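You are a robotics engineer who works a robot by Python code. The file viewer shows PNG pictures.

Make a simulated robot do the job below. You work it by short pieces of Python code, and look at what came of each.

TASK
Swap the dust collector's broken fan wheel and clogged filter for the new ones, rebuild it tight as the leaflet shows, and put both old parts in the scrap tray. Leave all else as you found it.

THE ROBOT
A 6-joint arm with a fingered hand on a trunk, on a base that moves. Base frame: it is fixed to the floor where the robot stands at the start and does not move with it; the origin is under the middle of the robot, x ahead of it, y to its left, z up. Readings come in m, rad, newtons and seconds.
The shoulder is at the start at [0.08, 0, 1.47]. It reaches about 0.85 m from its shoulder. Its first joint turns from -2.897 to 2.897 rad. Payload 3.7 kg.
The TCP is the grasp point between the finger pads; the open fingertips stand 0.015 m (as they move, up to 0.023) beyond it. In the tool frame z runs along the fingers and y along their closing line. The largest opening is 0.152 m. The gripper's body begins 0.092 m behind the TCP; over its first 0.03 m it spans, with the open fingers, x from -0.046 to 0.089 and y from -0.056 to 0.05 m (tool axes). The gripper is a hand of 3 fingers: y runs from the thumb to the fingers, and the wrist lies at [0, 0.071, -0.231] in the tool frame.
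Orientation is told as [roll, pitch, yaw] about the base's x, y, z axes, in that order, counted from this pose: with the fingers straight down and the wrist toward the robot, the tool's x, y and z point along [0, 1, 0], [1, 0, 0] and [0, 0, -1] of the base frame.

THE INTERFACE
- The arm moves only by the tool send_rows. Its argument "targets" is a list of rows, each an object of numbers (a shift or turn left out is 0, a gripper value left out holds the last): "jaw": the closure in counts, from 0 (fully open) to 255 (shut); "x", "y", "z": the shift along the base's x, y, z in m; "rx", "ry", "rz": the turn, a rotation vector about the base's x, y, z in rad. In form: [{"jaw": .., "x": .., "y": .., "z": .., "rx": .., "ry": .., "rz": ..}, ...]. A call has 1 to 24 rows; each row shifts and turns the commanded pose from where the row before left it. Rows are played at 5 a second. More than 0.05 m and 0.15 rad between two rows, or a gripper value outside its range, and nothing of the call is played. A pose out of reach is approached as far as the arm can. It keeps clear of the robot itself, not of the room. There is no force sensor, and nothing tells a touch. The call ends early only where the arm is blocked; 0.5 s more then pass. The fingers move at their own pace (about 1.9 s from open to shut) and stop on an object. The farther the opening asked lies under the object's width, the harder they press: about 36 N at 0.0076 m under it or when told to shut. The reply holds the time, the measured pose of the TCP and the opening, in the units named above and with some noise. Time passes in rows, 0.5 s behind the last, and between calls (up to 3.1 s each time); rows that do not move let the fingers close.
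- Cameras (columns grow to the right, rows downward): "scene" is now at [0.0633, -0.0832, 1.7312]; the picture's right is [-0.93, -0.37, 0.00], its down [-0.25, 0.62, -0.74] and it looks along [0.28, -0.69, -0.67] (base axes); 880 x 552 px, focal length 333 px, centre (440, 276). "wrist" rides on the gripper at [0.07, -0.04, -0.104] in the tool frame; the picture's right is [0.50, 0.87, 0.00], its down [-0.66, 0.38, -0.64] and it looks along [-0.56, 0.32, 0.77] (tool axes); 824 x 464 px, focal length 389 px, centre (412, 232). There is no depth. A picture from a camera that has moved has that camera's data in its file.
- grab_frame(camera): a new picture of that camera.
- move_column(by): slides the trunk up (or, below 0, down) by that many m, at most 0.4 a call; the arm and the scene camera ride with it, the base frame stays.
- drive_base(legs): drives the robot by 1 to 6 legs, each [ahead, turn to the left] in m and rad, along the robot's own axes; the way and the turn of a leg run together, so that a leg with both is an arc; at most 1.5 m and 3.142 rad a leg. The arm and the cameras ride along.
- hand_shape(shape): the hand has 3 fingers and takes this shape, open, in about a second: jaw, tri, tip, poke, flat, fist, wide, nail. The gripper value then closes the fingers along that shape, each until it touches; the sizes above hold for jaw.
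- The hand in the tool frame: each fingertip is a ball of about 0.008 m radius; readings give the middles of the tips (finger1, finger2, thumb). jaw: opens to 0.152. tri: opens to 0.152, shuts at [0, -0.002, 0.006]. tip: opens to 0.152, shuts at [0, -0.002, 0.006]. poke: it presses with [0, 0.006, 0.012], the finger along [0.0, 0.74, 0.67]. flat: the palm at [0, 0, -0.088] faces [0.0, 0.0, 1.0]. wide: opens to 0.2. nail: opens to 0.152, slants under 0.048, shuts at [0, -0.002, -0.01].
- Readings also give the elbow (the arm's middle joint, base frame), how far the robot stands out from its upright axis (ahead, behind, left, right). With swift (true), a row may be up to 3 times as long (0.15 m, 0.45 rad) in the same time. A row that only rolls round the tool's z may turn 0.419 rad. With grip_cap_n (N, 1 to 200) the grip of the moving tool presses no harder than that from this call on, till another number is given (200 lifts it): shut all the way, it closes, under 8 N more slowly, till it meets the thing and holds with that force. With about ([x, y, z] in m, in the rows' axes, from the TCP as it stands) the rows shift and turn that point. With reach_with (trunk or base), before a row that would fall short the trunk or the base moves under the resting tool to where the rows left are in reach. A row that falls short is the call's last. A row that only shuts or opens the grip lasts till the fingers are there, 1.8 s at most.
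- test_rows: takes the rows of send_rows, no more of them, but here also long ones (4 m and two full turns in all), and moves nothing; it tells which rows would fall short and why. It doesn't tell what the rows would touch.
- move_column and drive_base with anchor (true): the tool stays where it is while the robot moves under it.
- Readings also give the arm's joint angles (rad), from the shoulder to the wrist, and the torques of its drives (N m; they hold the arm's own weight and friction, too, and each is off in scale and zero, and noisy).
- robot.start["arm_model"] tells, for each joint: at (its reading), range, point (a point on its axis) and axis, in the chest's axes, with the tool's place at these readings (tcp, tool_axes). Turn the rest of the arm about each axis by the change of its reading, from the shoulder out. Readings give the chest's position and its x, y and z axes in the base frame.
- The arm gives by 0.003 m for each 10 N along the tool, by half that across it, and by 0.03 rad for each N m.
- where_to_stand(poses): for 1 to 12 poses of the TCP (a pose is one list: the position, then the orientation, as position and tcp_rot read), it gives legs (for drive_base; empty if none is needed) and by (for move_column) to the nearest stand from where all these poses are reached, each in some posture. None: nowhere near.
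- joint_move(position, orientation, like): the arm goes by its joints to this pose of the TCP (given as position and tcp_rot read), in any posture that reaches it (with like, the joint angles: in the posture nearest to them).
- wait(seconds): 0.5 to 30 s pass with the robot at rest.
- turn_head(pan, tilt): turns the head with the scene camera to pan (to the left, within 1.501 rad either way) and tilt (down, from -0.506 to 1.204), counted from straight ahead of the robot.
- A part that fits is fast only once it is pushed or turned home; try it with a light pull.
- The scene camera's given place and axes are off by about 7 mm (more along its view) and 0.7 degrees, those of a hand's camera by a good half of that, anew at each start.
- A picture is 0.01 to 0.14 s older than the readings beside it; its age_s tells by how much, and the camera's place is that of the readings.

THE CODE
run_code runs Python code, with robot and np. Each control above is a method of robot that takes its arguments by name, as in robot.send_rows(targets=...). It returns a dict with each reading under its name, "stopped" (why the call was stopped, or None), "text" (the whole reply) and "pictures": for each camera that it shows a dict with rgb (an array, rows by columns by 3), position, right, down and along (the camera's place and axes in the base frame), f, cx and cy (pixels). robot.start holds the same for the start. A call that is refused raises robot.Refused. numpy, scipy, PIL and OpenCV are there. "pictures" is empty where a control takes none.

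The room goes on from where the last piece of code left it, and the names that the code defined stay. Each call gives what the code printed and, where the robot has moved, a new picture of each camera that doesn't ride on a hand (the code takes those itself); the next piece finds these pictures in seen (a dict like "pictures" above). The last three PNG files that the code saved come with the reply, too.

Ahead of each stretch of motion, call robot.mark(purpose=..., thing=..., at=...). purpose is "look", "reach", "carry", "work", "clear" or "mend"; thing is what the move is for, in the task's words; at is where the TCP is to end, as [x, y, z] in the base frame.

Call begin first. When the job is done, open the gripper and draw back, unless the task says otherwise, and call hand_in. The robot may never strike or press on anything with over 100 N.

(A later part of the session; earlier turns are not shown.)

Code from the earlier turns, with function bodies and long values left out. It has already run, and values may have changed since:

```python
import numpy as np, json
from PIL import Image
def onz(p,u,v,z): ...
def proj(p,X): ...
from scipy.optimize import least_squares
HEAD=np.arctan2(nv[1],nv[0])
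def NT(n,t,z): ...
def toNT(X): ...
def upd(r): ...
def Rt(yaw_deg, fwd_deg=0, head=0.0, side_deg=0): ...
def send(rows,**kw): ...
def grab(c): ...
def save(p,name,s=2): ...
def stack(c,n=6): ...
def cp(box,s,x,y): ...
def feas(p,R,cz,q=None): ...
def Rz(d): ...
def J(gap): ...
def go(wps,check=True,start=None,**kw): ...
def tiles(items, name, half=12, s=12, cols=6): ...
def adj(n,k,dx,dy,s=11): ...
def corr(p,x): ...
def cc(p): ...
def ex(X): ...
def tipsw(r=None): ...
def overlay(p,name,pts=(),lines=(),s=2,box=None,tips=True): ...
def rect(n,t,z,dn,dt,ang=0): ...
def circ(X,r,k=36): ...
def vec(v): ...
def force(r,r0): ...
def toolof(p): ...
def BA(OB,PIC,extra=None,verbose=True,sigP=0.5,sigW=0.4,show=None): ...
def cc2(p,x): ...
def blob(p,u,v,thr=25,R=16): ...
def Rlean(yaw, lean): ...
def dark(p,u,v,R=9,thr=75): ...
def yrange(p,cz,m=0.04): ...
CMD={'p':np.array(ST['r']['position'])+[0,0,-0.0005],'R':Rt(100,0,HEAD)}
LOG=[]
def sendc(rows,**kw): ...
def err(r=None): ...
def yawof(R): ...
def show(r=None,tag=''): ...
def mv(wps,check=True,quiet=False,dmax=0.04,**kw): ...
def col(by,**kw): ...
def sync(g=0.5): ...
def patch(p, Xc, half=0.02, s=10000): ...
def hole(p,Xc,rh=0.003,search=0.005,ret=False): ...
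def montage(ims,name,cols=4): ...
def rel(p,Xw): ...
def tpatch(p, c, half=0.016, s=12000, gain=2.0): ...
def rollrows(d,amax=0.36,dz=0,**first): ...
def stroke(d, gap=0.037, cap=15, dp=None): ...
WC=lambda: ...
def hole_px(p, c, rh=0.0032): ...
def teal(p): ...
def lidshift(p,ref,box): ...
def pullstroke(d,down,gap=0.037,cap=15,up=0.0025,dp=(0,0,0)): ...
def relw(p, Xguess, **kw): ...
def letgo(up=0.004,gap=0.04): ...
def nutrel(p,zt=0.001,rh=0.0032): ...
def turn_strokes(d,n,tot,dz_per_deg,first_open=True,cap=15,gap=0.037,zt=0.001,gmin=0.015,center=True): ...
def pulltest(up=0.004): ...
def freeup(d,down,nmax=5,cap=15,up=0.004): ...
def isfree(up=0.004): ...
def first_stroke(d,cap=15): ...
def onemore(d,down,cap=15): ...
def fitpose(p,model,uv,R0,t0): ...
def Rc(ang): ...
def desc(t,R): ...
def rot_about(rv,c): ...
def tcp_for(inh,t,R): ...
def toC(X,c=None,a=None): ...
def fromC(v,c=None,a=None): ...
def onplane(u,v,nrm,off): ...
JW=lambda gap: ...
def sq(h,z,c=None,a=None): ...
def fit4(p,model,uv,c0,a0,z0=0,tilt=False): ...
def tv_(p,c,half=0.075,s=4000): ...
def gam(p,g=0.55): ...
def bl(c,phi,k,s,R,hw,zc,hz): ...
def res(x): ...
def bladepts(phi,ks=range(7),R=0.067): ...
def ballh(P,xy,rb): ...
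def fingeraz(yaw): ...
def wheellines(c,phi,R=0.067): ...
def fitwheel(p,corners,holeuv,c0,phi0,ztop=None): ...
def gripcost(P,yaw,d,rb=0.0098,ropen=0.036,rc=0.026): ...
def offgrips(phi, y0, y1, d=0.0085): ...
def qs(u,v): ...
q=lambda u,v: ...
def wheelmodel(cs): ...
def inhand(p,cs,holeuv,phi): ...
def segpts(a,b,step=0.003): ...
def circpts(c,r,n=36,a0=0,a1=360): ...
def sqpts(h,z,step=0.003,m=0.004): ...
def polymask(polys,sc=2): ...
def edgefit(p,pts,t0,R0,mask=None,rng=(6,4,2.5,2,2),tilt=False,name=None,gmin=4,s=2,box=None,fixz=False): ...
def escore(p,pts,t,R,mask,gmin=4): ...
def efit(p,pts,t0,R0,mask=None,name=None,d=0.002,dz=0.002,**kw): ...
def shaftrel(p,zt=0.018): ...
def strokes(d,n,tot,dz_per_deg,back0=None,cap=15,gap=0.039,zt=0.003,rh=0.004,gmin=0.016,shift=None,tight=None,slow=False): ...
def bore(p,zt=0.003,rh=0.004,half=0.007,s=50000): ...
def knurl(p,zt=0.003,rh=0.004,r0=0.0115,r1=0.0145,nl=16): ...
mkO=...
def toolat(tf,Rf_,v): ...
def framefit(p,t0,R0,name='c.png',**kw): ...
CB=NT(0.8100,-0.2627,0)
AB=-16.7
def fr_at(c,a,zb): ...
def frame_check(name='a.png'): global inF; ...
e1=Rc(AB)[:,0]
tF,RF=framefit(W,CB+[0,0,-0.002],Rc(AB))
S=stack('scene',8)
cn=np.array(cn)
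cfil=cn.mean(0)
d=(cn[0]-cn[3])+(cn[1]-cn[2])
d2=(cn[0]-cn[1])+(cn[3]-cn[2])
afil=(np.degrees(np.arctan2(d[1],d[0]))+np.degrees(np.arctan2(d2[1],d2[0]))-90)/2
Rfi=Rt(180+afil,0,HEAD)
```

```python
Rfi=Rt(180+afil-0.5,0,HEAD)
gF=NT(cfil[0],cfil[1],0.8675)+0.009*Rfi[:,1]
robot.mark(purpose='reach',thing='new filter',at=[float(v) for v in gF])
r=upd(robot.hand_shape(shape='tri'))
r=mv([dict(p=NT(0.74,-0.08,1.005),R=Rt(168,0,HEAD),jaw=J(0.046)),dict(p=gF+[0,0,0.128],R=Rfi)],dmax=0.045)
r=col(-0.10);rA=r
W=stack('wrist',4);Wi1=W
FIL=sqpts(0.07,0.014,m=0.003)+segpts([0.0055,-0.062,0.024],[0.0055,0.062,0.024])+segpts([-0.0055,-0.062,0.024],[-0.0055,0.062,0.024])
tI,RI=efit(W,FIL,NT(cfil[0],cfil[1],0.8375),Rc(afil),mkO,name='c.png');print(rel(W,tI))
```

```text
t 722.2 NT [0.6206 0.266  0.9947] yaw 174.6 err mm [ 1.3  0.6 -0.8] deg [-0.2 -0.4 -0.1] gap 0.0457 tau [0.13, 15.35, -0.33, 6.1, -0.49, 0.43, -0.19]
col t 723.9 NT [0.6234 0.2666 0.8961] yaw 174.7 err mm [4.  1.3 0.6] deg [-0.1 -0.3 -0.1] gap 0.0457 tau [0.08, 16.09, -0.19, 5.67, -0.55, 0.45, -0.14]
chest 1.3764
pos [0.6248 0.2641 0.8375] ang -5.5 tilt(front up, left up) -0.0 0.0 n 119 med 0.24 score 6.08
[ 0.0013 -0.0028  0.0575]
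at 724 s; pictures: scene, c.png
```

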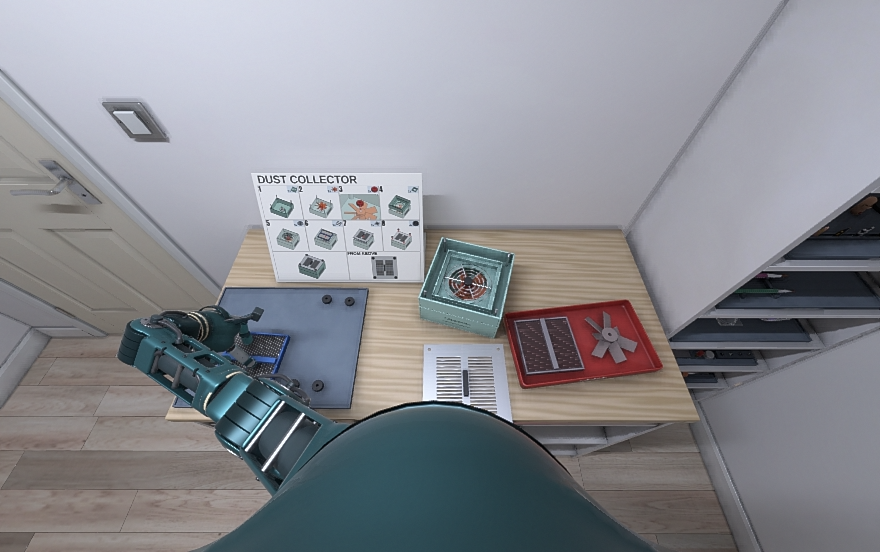

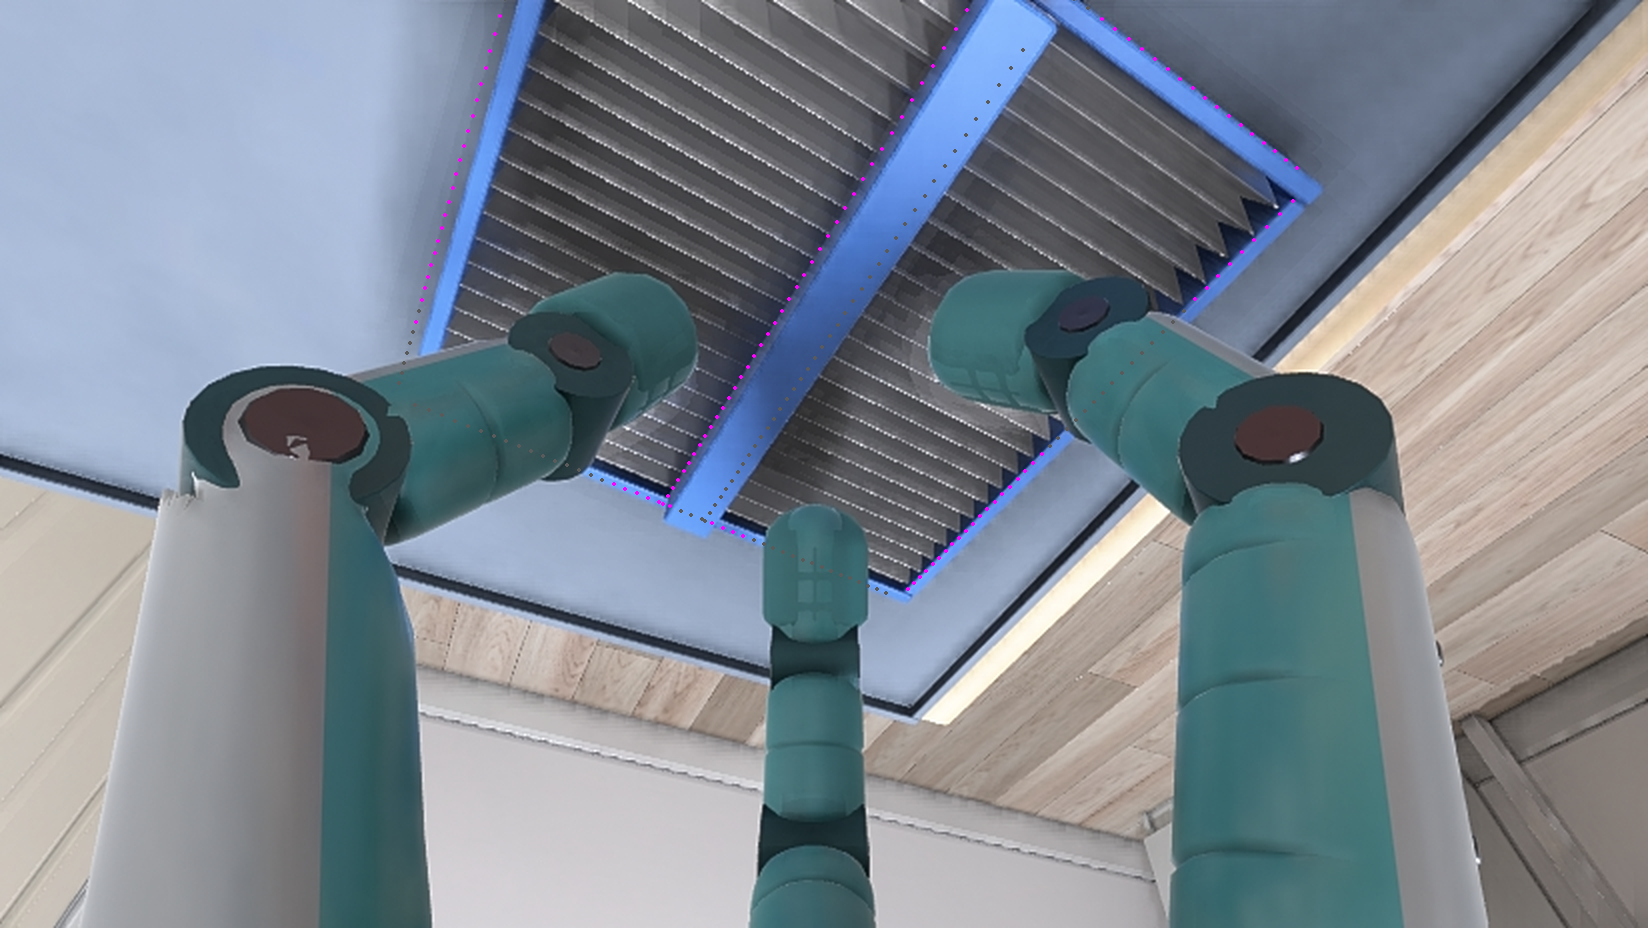

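```python
def res(x):
    h,L,zb,wb=x[4:8];t=NT(x[0],x[1],x[2]);R=Rc(x[3])
    P=np.array([[-h,-h,0.014],[-h,h,0.014],[-wb,-L,zb],[-wb,L,zb],[wb,L,zb]])
    o=list((proj(cc(Wi1),P@R.T+t)-np.array([(1322,190),(911,599),(1057,25),(708,535),(664,517)])/2).ravel())
    for u,v in ((515,0),(420,355)): o.append(((R.T@(onz(cc(Wi1),u/2,v/2,x[2]+0.014)-t))[0]-h)*2000)
    for u,v in ((1075,0),): o.append(((R.T@(onz(cc(Wi1),u/2,v/2,x[2]+0.014)-t))[1]+h)*2000)
    return np.r_[o,(x[2]-0.8370)*1000,(h-0.07)*2000]
s=least_squares(res,[0.628,0.265,0.8375,-5,0.07,0.067,0.024,0.0055],x_scale=[.001]*3+[1]+[.001]*4);print(s.x.round(4),s.fun.round(1))
h,L,zb,wb=s.x[4:8]
FIL=sqpts(h,0.014,m=0.003)+[q_ for q_ in sqpts(h-0.003,0.014,m=0.003) if abs(q_[0][0])>0.012]+segpts([wb,-L,zb],[wb,L,zb])+segpts([-wb,-L,zb],[-wb,L,zb])
tI,RI=efit(Wi1,FIL,NT(*s.x[:3]),Rc(s.x[3]),mkO,name='c.png',d=0.001,dz=0.001);print(rel(Wi1,tI),toNT(toolof(Wi1)[0]))
```

```text
[ 0.6223  0.2649  0.8374 -5.3034  0.0702  0.0663  0.0219  0.0061] [ 0.1 -1.5 -1.8  1.5 -0.1 -0.   0.1 -0.1 -0.1  0.2  1.7  0.2 -0.1  0.4  0.4]
pos [0.6219 0.2649 0.8376] ang -5.5 tilt(front up, left up) -0.0 0.0 n 242 med 0.28 score 8.48
[0.0008 0.0002 0.0574] [0.6219 0.2657 0.895 ]
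at 724 s; pictures: c.png
```

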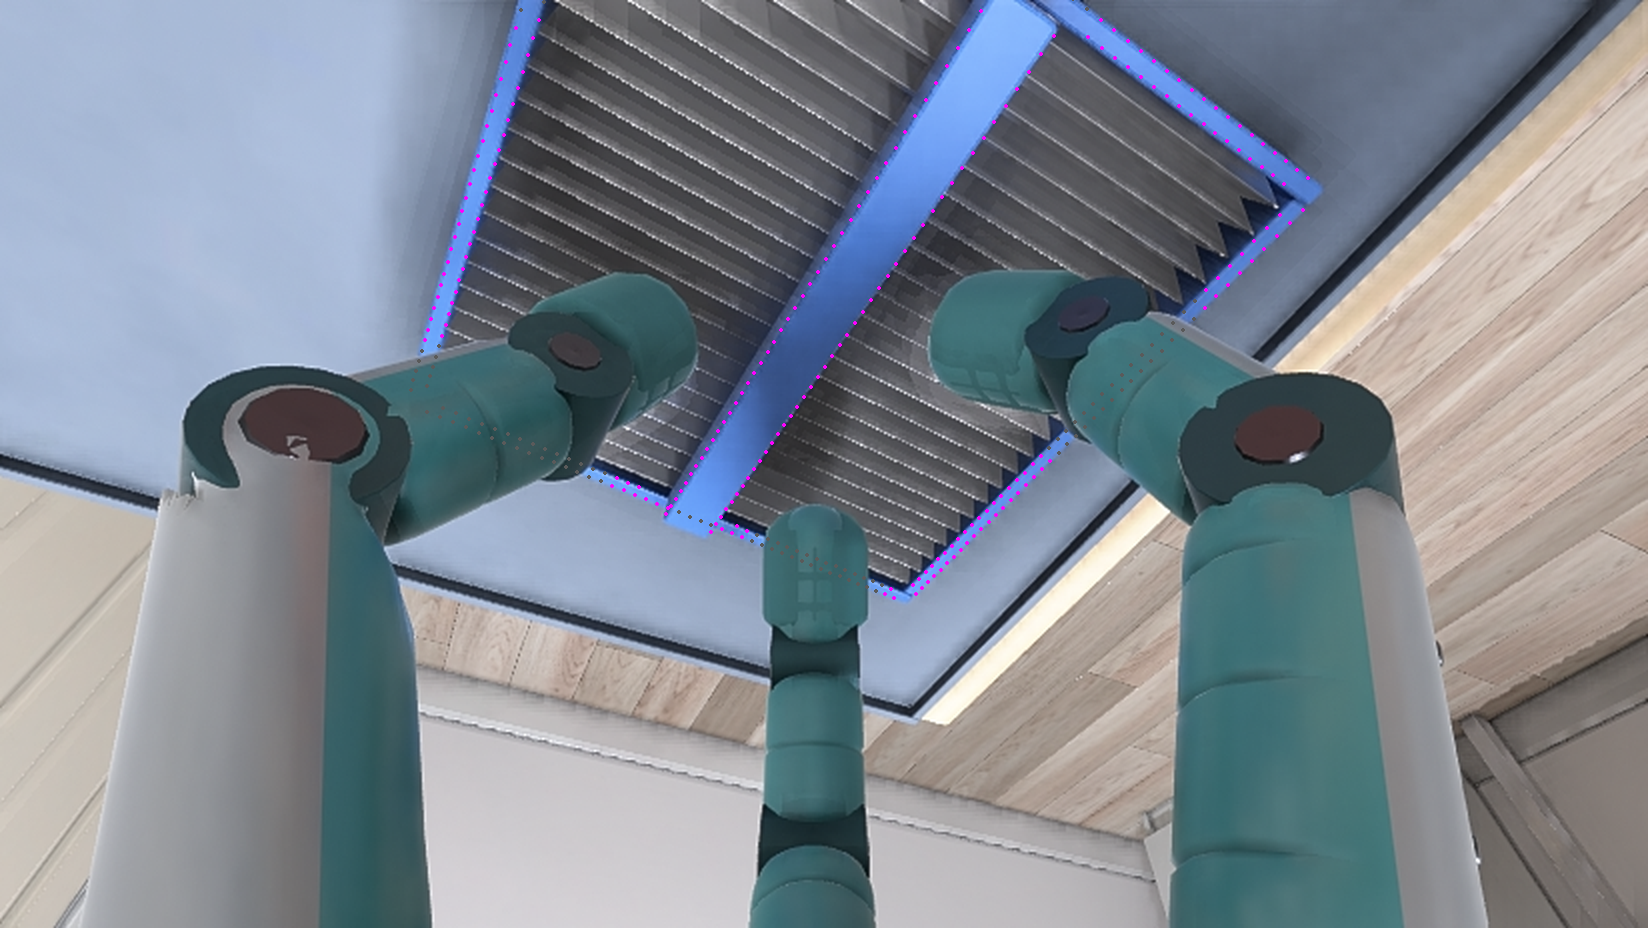

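```python
dv=CMD['R']@np.array([0.0008,0.009,0]);p0=CMD['p']+dv
r=mv([dict(p=p0+[0,0,-0.018],R=Rt(174.4,0,HEAD),d=0.012),dict(p=p0+[0,0,-0.0305],d=0.004)]);F=force(r,rA);print(F.round(1),r['fingertips'])
W=stack('wrist',4);Wi2=W
tI,RI=efit(W,FIL,tI,RI,mkO,name='c.png',d=0.001,dz=0.001);print(rel(W,tI),toNT(toolof(W)[0]))
```

```text
t 725.6 NT [0.6132 0.2665 0.8682] yaw 174.4 err mm [2.9 1.1 3.2] deg [-0.  -0.3 -0. ] gap 0.0466 tau [-0.59, 12.45, -0.26, 4.19, 0.23, 0.48, -0.03]
[-1.   1.2 -6.6] [[0.0268, 0.0152, 0.006], [-0.0272, 0.0146, 0.0064], [0.0002, -0.0311, 0.0061]]
pos [0.6226 0.2625 0.8374] ang -5.5 tilt(front up, left up) -0.0 0.0 n 234 med 0.26 score 8.14
[ 0.0024 -0.0089  0.03  ] [0.6138 0.2657 0.8674]
at 726 s; pictures: scene, c.png
```

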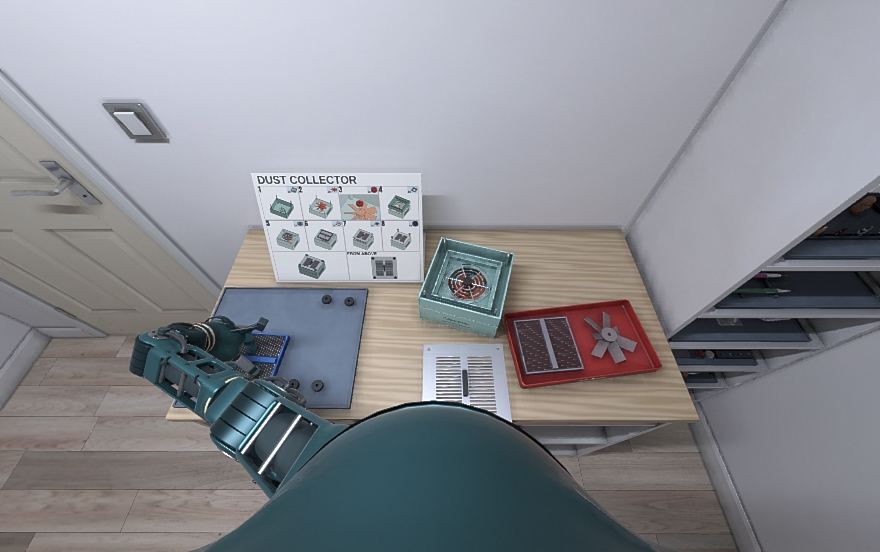

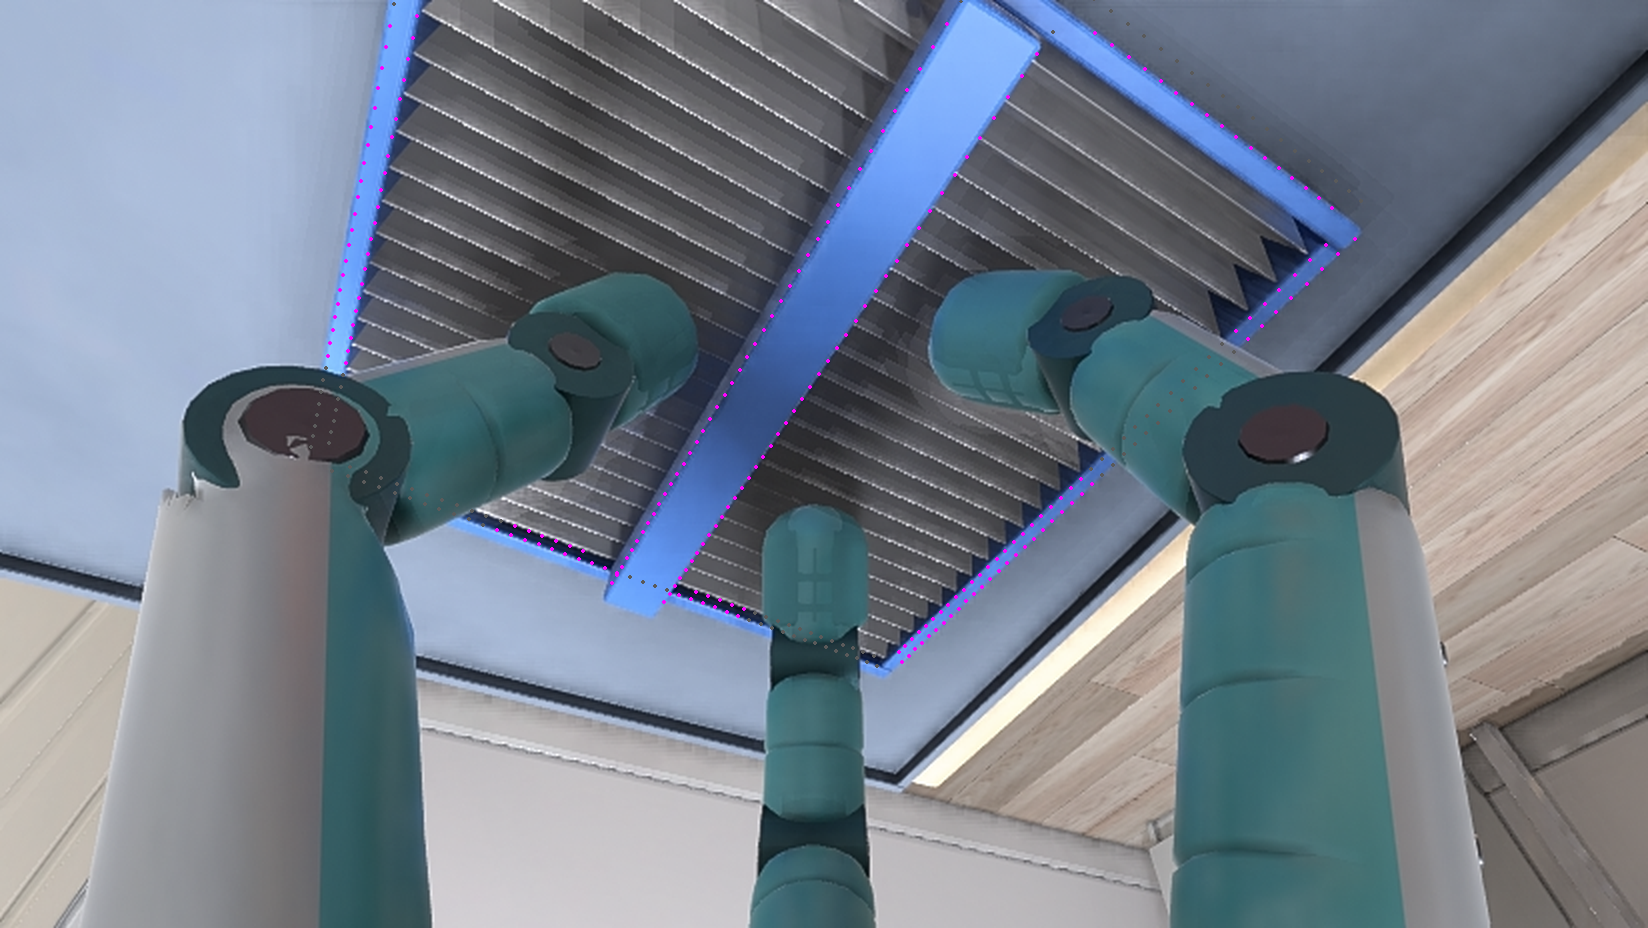

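```python
r=sendc([dict(z=0.0015),dict(jaw=255),dict(),dict(),dict(),dict(),dict()],grip_cap_n=6);show(r);print(r['fingertips'])
robot.mark(purpose='carry',thing='new filter',at=[float(v) for v in CB-0.009*e1+[0,0,0.947]])
r=mv([dict(p=CMD['p']+[0,0,0.012],d=0.004),dict(p=CMD['p']+[0,0,0.03],d=0.01)]);print(r['fingertips'])
W=stack('wrist',4);Wi3=W;save(W,'a.png',2)
```

```text
t 727.7 NT [0.6135 0.2671 0.8686] yaw 174.4 err mm [3.2 1.7 2.1] deg [ 0.1 -0.3 -0. ] gap 0.0197 tau [0.3, 12.44, -0.25, 4.18, -0.42, 0.33, -0.16]
[[0.0107, 0.0059, 0.0057], [-0.0099, 0.0062, 0.0058], [0.0005, -0.0243, 0.0059]]
 t 729.3 NT [0.6103 0.2661 0.8958] yaw 174.3 err mm [-0.   0.7 -0.7] deg [-0.2 -0.3 -0.1] gap 0.0 tau [0.02, 16.1, -0.21, 5.55, -0.47, 0.46, -0.18]
[[0.0063, 0.005, 0.0075], [-0.0074, 0.0039, 0.0081], [-0.0003, -0.0114, 0.0061]]
at 729 s; pictures: scene, a.png
```

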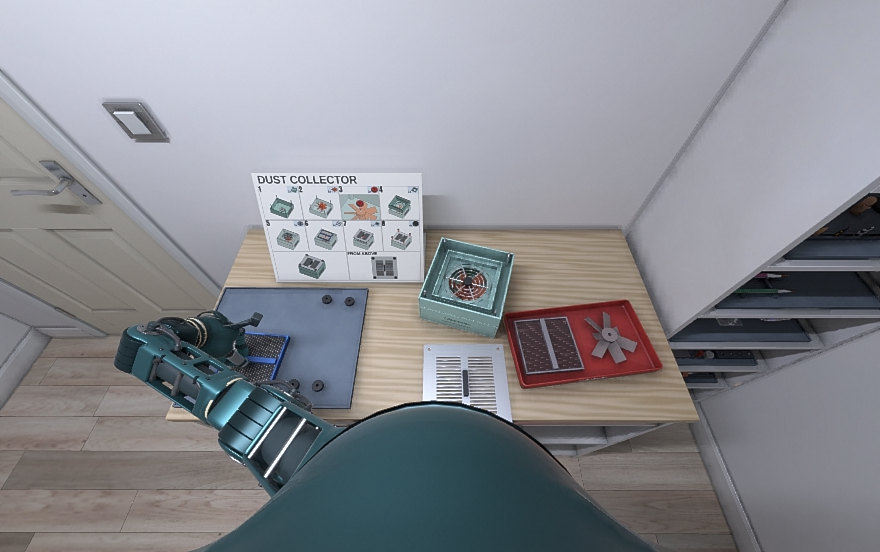

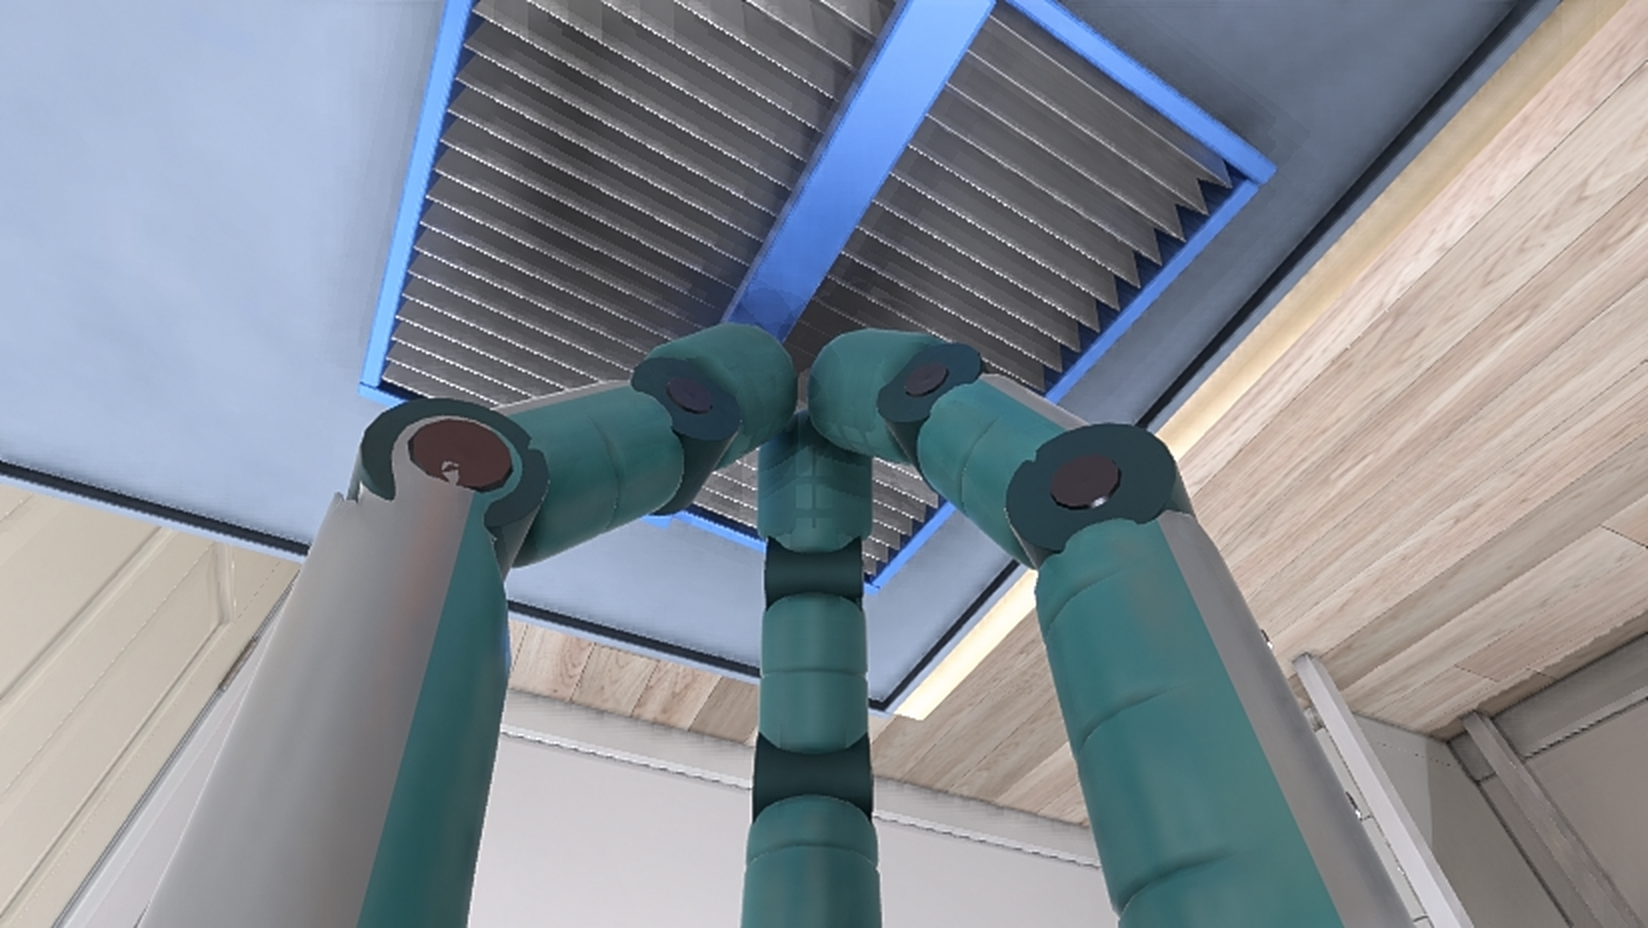

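```python
mkC=polymask([[(140,928),(320,490),(350,420),(430,390),(620,360),(700,310),(800,330),(870,315),(990,335),(1070,410),(1190,440),(1430,928),(1100,928),(1020,570),(910,470),(885,470),(895,928),(735,928),(745,470),(690,515),(525,575),(480,928)]])
tI,RI=efit(Wi3,FIL,NT(0.622,0.265,0.8375),Rc(-5.4),mkC,name='c.png',d=0.0015,dz=0.001);print(rel(Wi3,tI),toNT(toolof(Wi3)[0]))
```

```text
pos [0.6198 0.2655 0.8382] ang -5.7 tilt(front up, left up) -0.0 0.0 n 201 med 0.48 score 8.99
[-0.0015 -0.0102  0.0577] [0.6093 0.265  0.8958]
at 729 s; pictures: c.png
```

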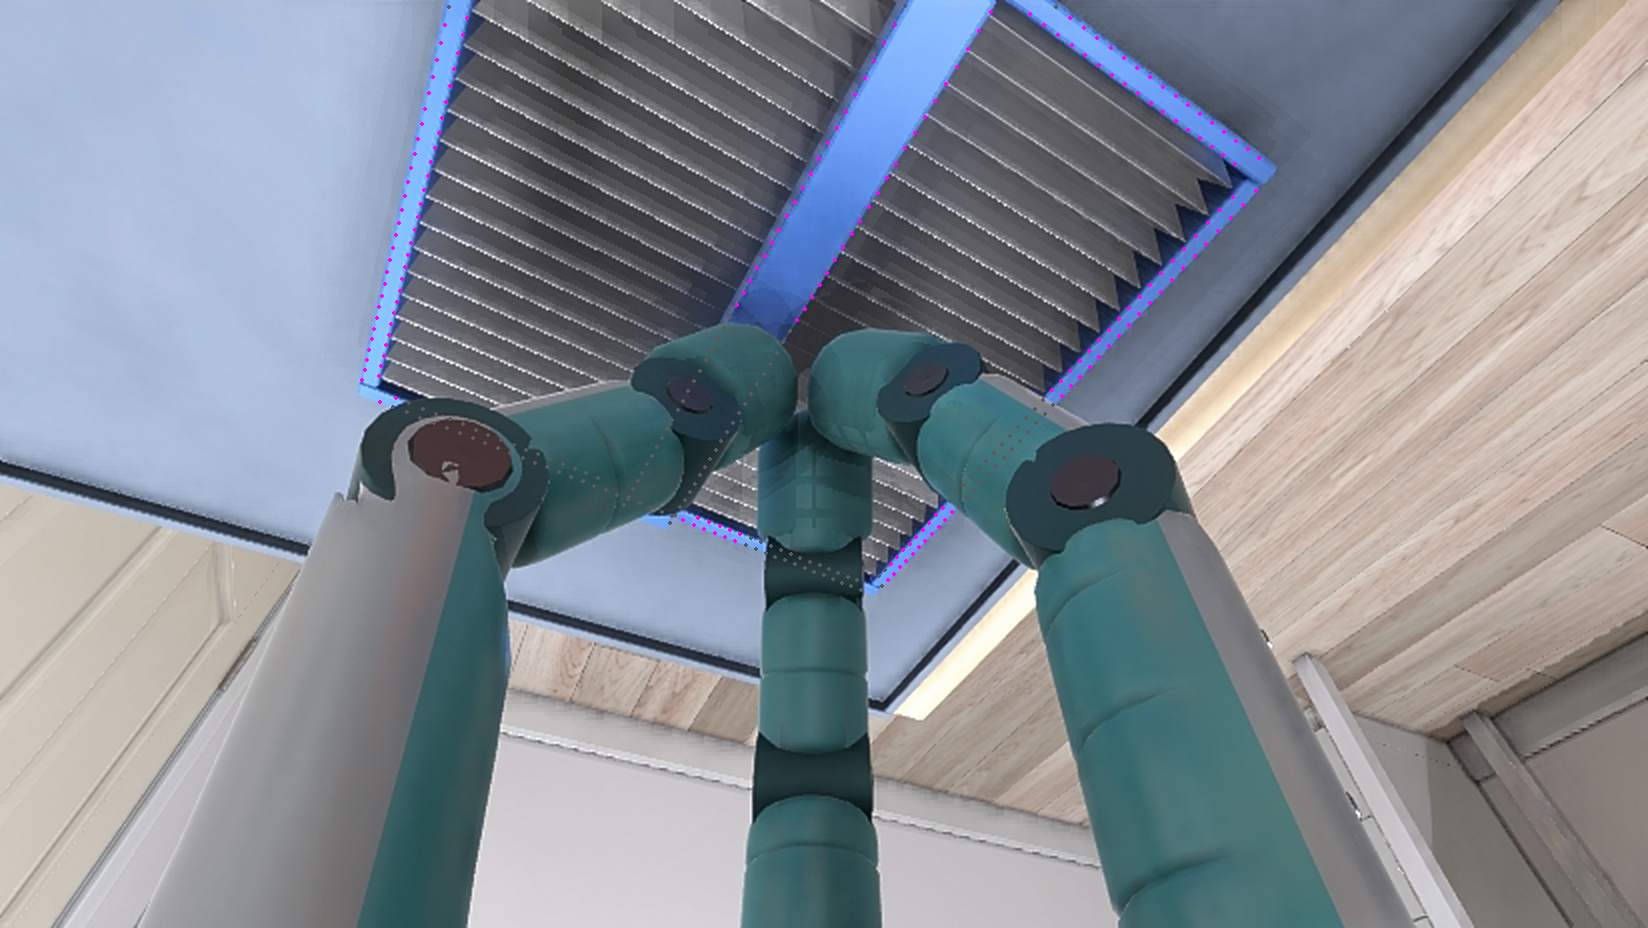

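```python
robot.mark(purpose='mend',thing='new filter',at=[float(v) for v in CMD['p']+[0,0,-0.03]])
dv=CMD['R']@np.array([-0.0012,-0.0005,0]);p0=CMD['p']+dv
r=sendc([dict(jaw=J(0.042))],grip_cap_n=10)
r=mv([dict(p=p0+[0,0,-0.018],d=0.01),dict(p=p0+[0,0,-0.0315],d=0.004)]);F=force(r,rA);print(F.round(1),r['fingertips'])
W=stack('wrist',4);Wi4=W
tI,RI=efit(W,FIL,tI,RI,mkO,d=0.001,dz=0.001);print(rel(W,tI),toNT(toolof(W)[0]))
if abs(rel(W,tI)[1]+0.008)<0.0028:
    r=sendc([dict(jaw=255),dict(),dict(),dict(),dict(),dict()],grip_cap_n=10);show(r);print(force(r,rA).round(1),r['fingertips'])
W=stack('wrist',4);Wi5=W;save(W,'a.png',2)
```

```text
t 731.9 NT [0.6147 0.2676 0.8683] yaw 174.3 err mm [3.8 1.1 3.3] deg [-0.  -0.5 -0.1] gap 0.0438 tau [0.32, 13.31, -0.39, 4.44, -0.19, 0.51, -0.1]
[ 0.4  0.5 -5.4] [[0.0257, 0.0154, 0.0065], [-0.0254, 0.0135, 0.0063], [0.0, -0.03, 0.0062]]
pos [0.6211 0.265  0.8386] ang -5.7 tilt(front up, left up) -0.0 0.0 n 252 med 0.48 score 8.21
[ 0.0018 -0.0068  0.0295] [0.6144 0.2674 0.8681]
 t 733.8 NT [0.6139 0.2701 0.8692] yaw 174.3 err mm [3.  3.5 4.2] deg [ 0.4 -0.3 -0.1] gap 0.0167 tau [0.95, 11.83, -0.38, 3.37, -0.55, -0.07, -0.34]
[ 0.8 -2.2 -6.2] [[0.0111, 0.0061, 0.0057], [-0.0079, 0.0054, 0.0061], [0.0004, -0.0221, 0.0059]]
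at 734 s; pictures: scene, a.png
```

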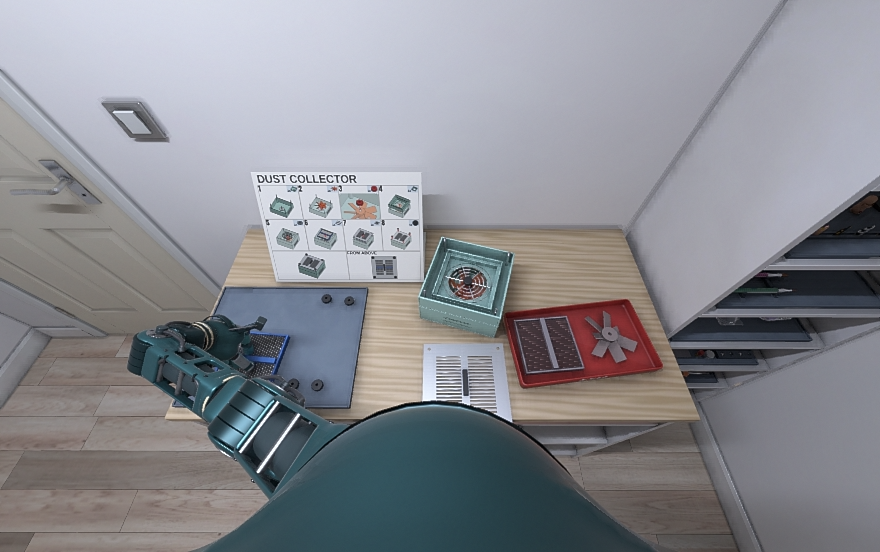

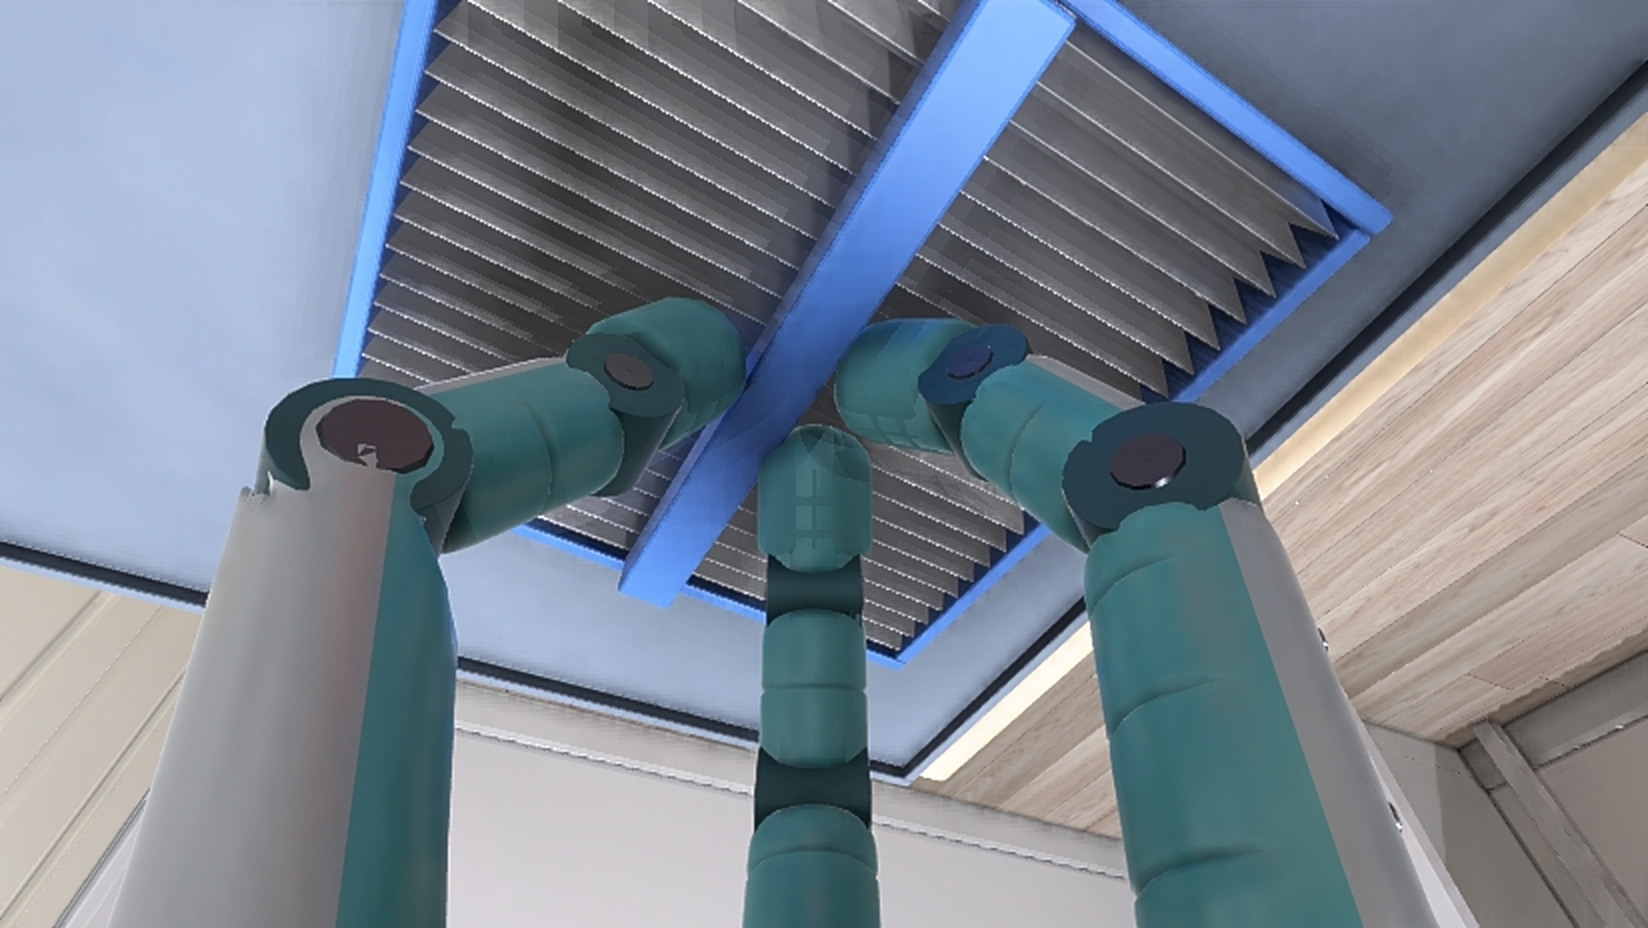

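```python
r=sendc([dict(z=0.0015),dict(),dict(z=0.0015),dict(),dict()],grip_cap_n=12);show(r);print(force(r,rA).round(1),r['fingertips'])
W=stack('wrist',4);Wi6=W;save(W,'a.png',2)
```

```text
t 735.2 NT [0.615  0.2678 0.8691] yaw 174.2 err mm [4.1 1.2 1.1] deg [-0.  -0.3 -0.2] gap 0.0133 tau [-0.05, 15.88, -0.22, 5.16, -0.56, 0.29, -0.18]
[-0.2 -0.5 -0.4] [[0.0059, 0.0039, 0.0052], [-0.0053, 0.0026, 0.0058], [0.0005, -0.0198, 0.005]]
at 735 s; pictures: scene, a.png
```

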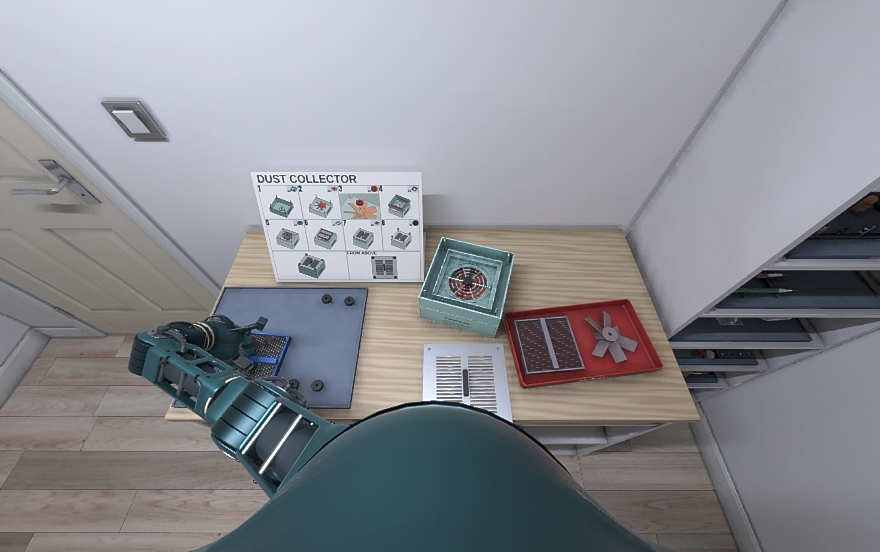

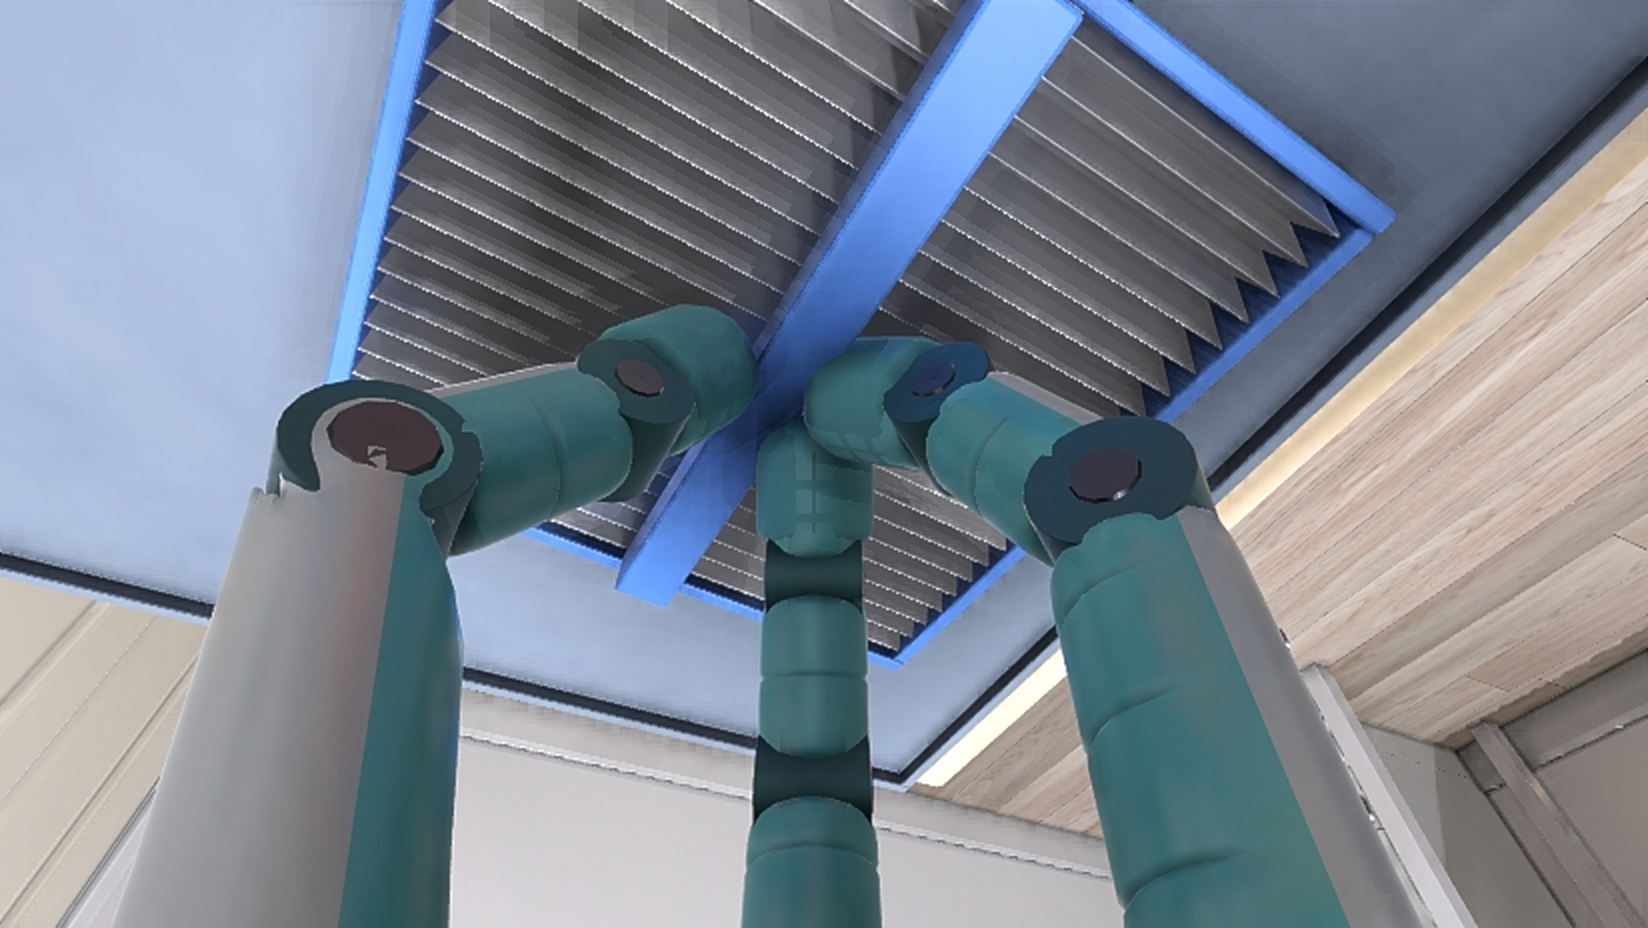

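```python
robot.mark(purpose='carry',thing='new filter',at=[float(v) for v in CB-0.009*e1+[0,0,0.947]])
r=mv([dict(p=CMD['p']+[0,0,0.009],d=0.003),dict(p=CMD['p']+[0,0,0.025],d=0.008)]);print(r['fingertips'])
W=stack('wrist',4);Wi7=W
mkI=polymask([[(130,928),(240,490),(265,410),(340,370),(440,380),(570,345),(610,315),(690,295),(765,350),(850,328),(990,335),(1080,410),(1200,440),(1440,928),(1110,928),(1040,565),(920,480),(882,480),(895,928),(735,928),(745,440),(640,505),(460,565),(470,928)]])
t_,R_=toolof(W)
def filfit(p,t0,R0,name='c.png',**kw):
    t,R=efit(p,FIL,t0,R0,mkI,name=name,tilt=True,**kw);t_,R_=toolof(p);print('   in hand',(R_.T@(t-t_)).round(4));return t,R
t,R=filfit(W,t_+R_@np.array([0.001,-0.008,0.030]),Rc(-5.7),d=0.0015,dz=0.0015);inI=(R_.T@(t-t_),R_.T@R)
```

```text
t 736.5 NT [0.6144 0.2672 0.8935] yaw 174.3 err mm [3.5 0.6 0.5] deg [-0.  -0.3 -0.1] gap 0.0132 tau [0.21, 16.33, -0.2, 5.46, -0.5, 0.41, -0.21]
[[0.0059, 0.0039, 0.0052], [-0.0053, 0.0026, 0.0058], [0.0005, -0.0198, 0.005]]
pos [0.6219 0.2634 0.8634] ang -6.3 tilt(front up, left up) -0.3 -0.1 n 217 med 0.28 score 7.97
   in hand [ 0.0041 -0.0072  0.0297]
at 737 s; pictures: scene, c.png
```

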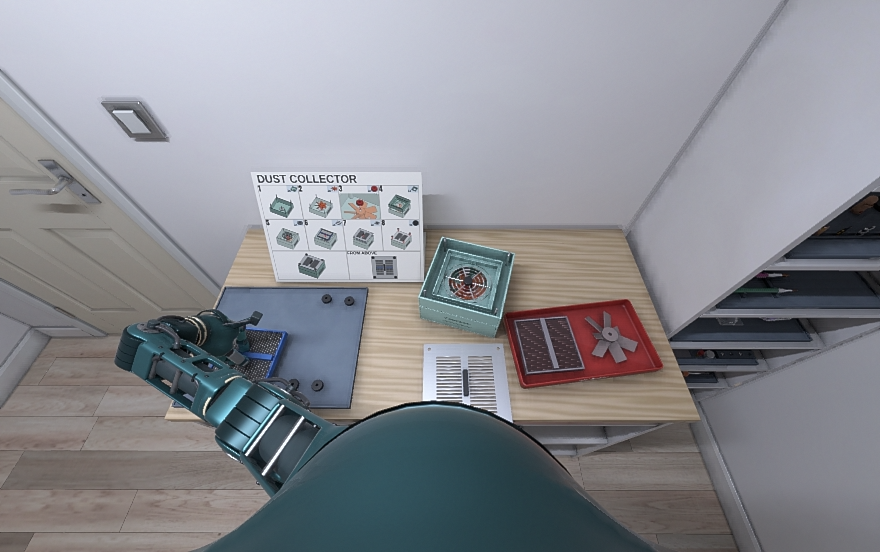

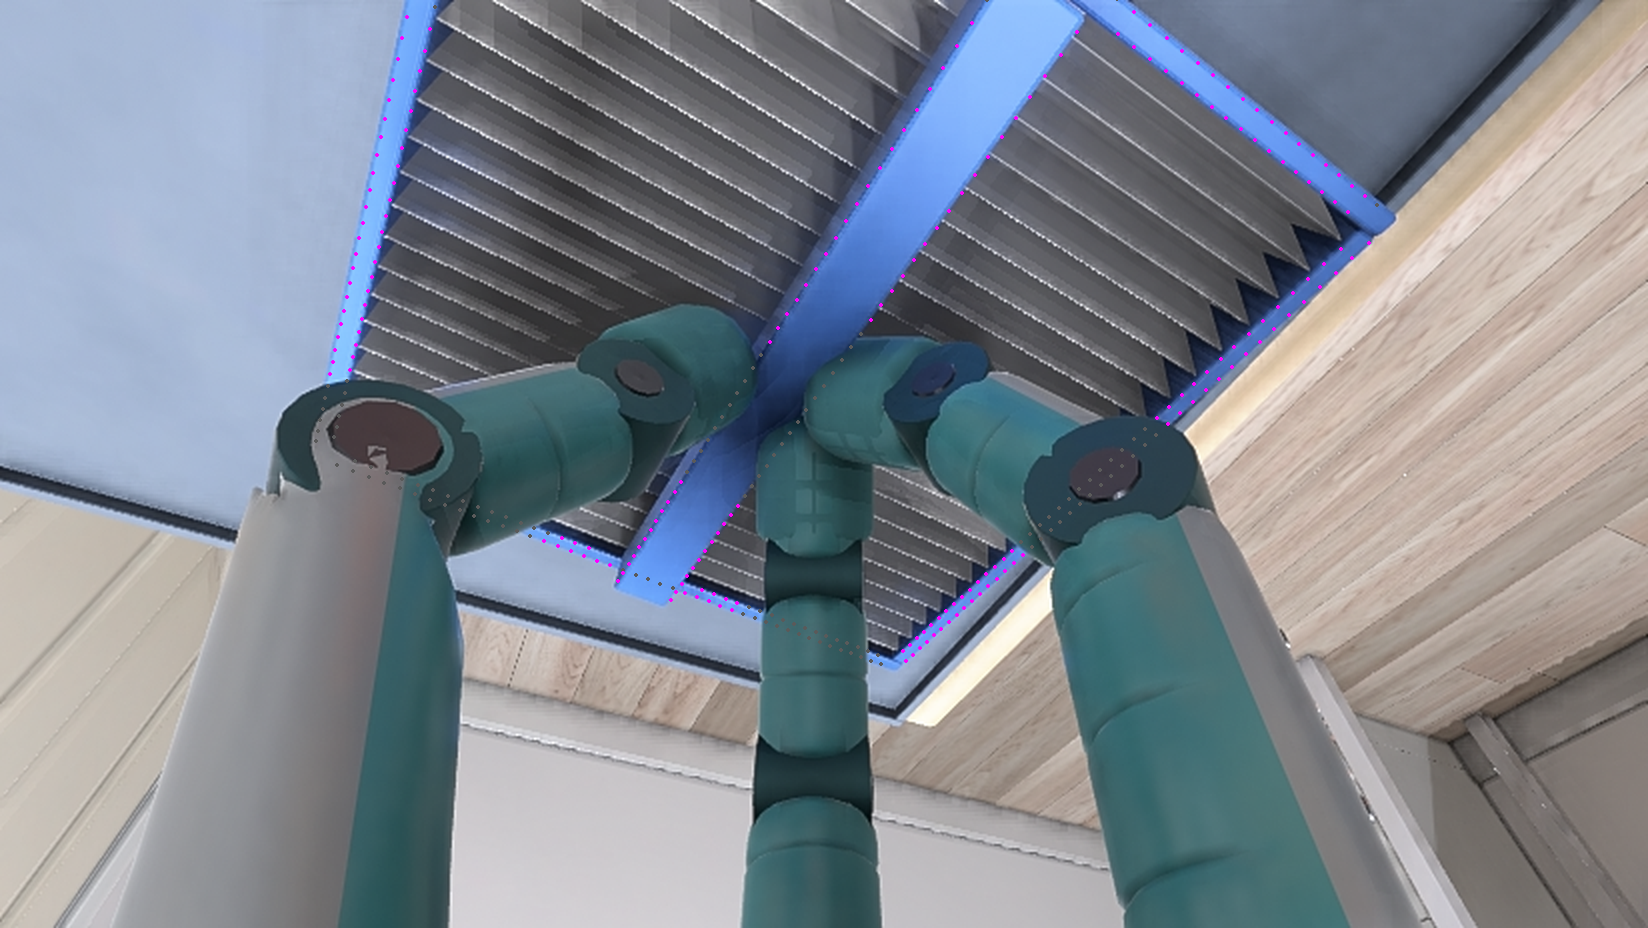

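```python
import inspect
p=grab('wrist');t_,R_=toolof(p)
t,R=filfit(p,t_+R_@inI[0],R_@inI[1],d=0.0015,dz=0)
s=grab('scene');save(s,'a.png',1.6)
print(toNT(tF),desc(tF,RF))
w=tcp_for(inI,tF+[0,0,0.0]*1,Rc(AB));print(toNT(w['p']),yawof(w['R']))
print(yrange(NT(0.815,-0.26,1.0),1.473),yrange(NT(0.815,-0.26,0.947),1.473))
show()
```

```text
pos [0.6219 0.2631 0.8635] ang -6.3 tilt(front up, left up) -0.4 -0.0 n 217 med 0.30 score 7.88
   in hand [ 0.0044 -0.0072  0.0296]
[ 0.8087 -0.2657 -0.0002] pos [ 0.8087 -0.2657 -0.0002] ang -16.8 tilt(front up, left up) -0.0 -0.2
[ 0.8028 -0.2599  0.0296] 164.09773098973253
(48, 162, 114) (72, 162, 90)
 t 736.5 NT [0.6144 0.2672 0.8935] yaw 174.3 err mm [3.5 0.6 0.5] deg [-0.  -0.3 -0.1] gap 0.0132 tau [0.21, 16.33, -0.2, 5.46, -0.5, 0.41, -0.21]
at 737 s; pictures: c.png, a.png
```

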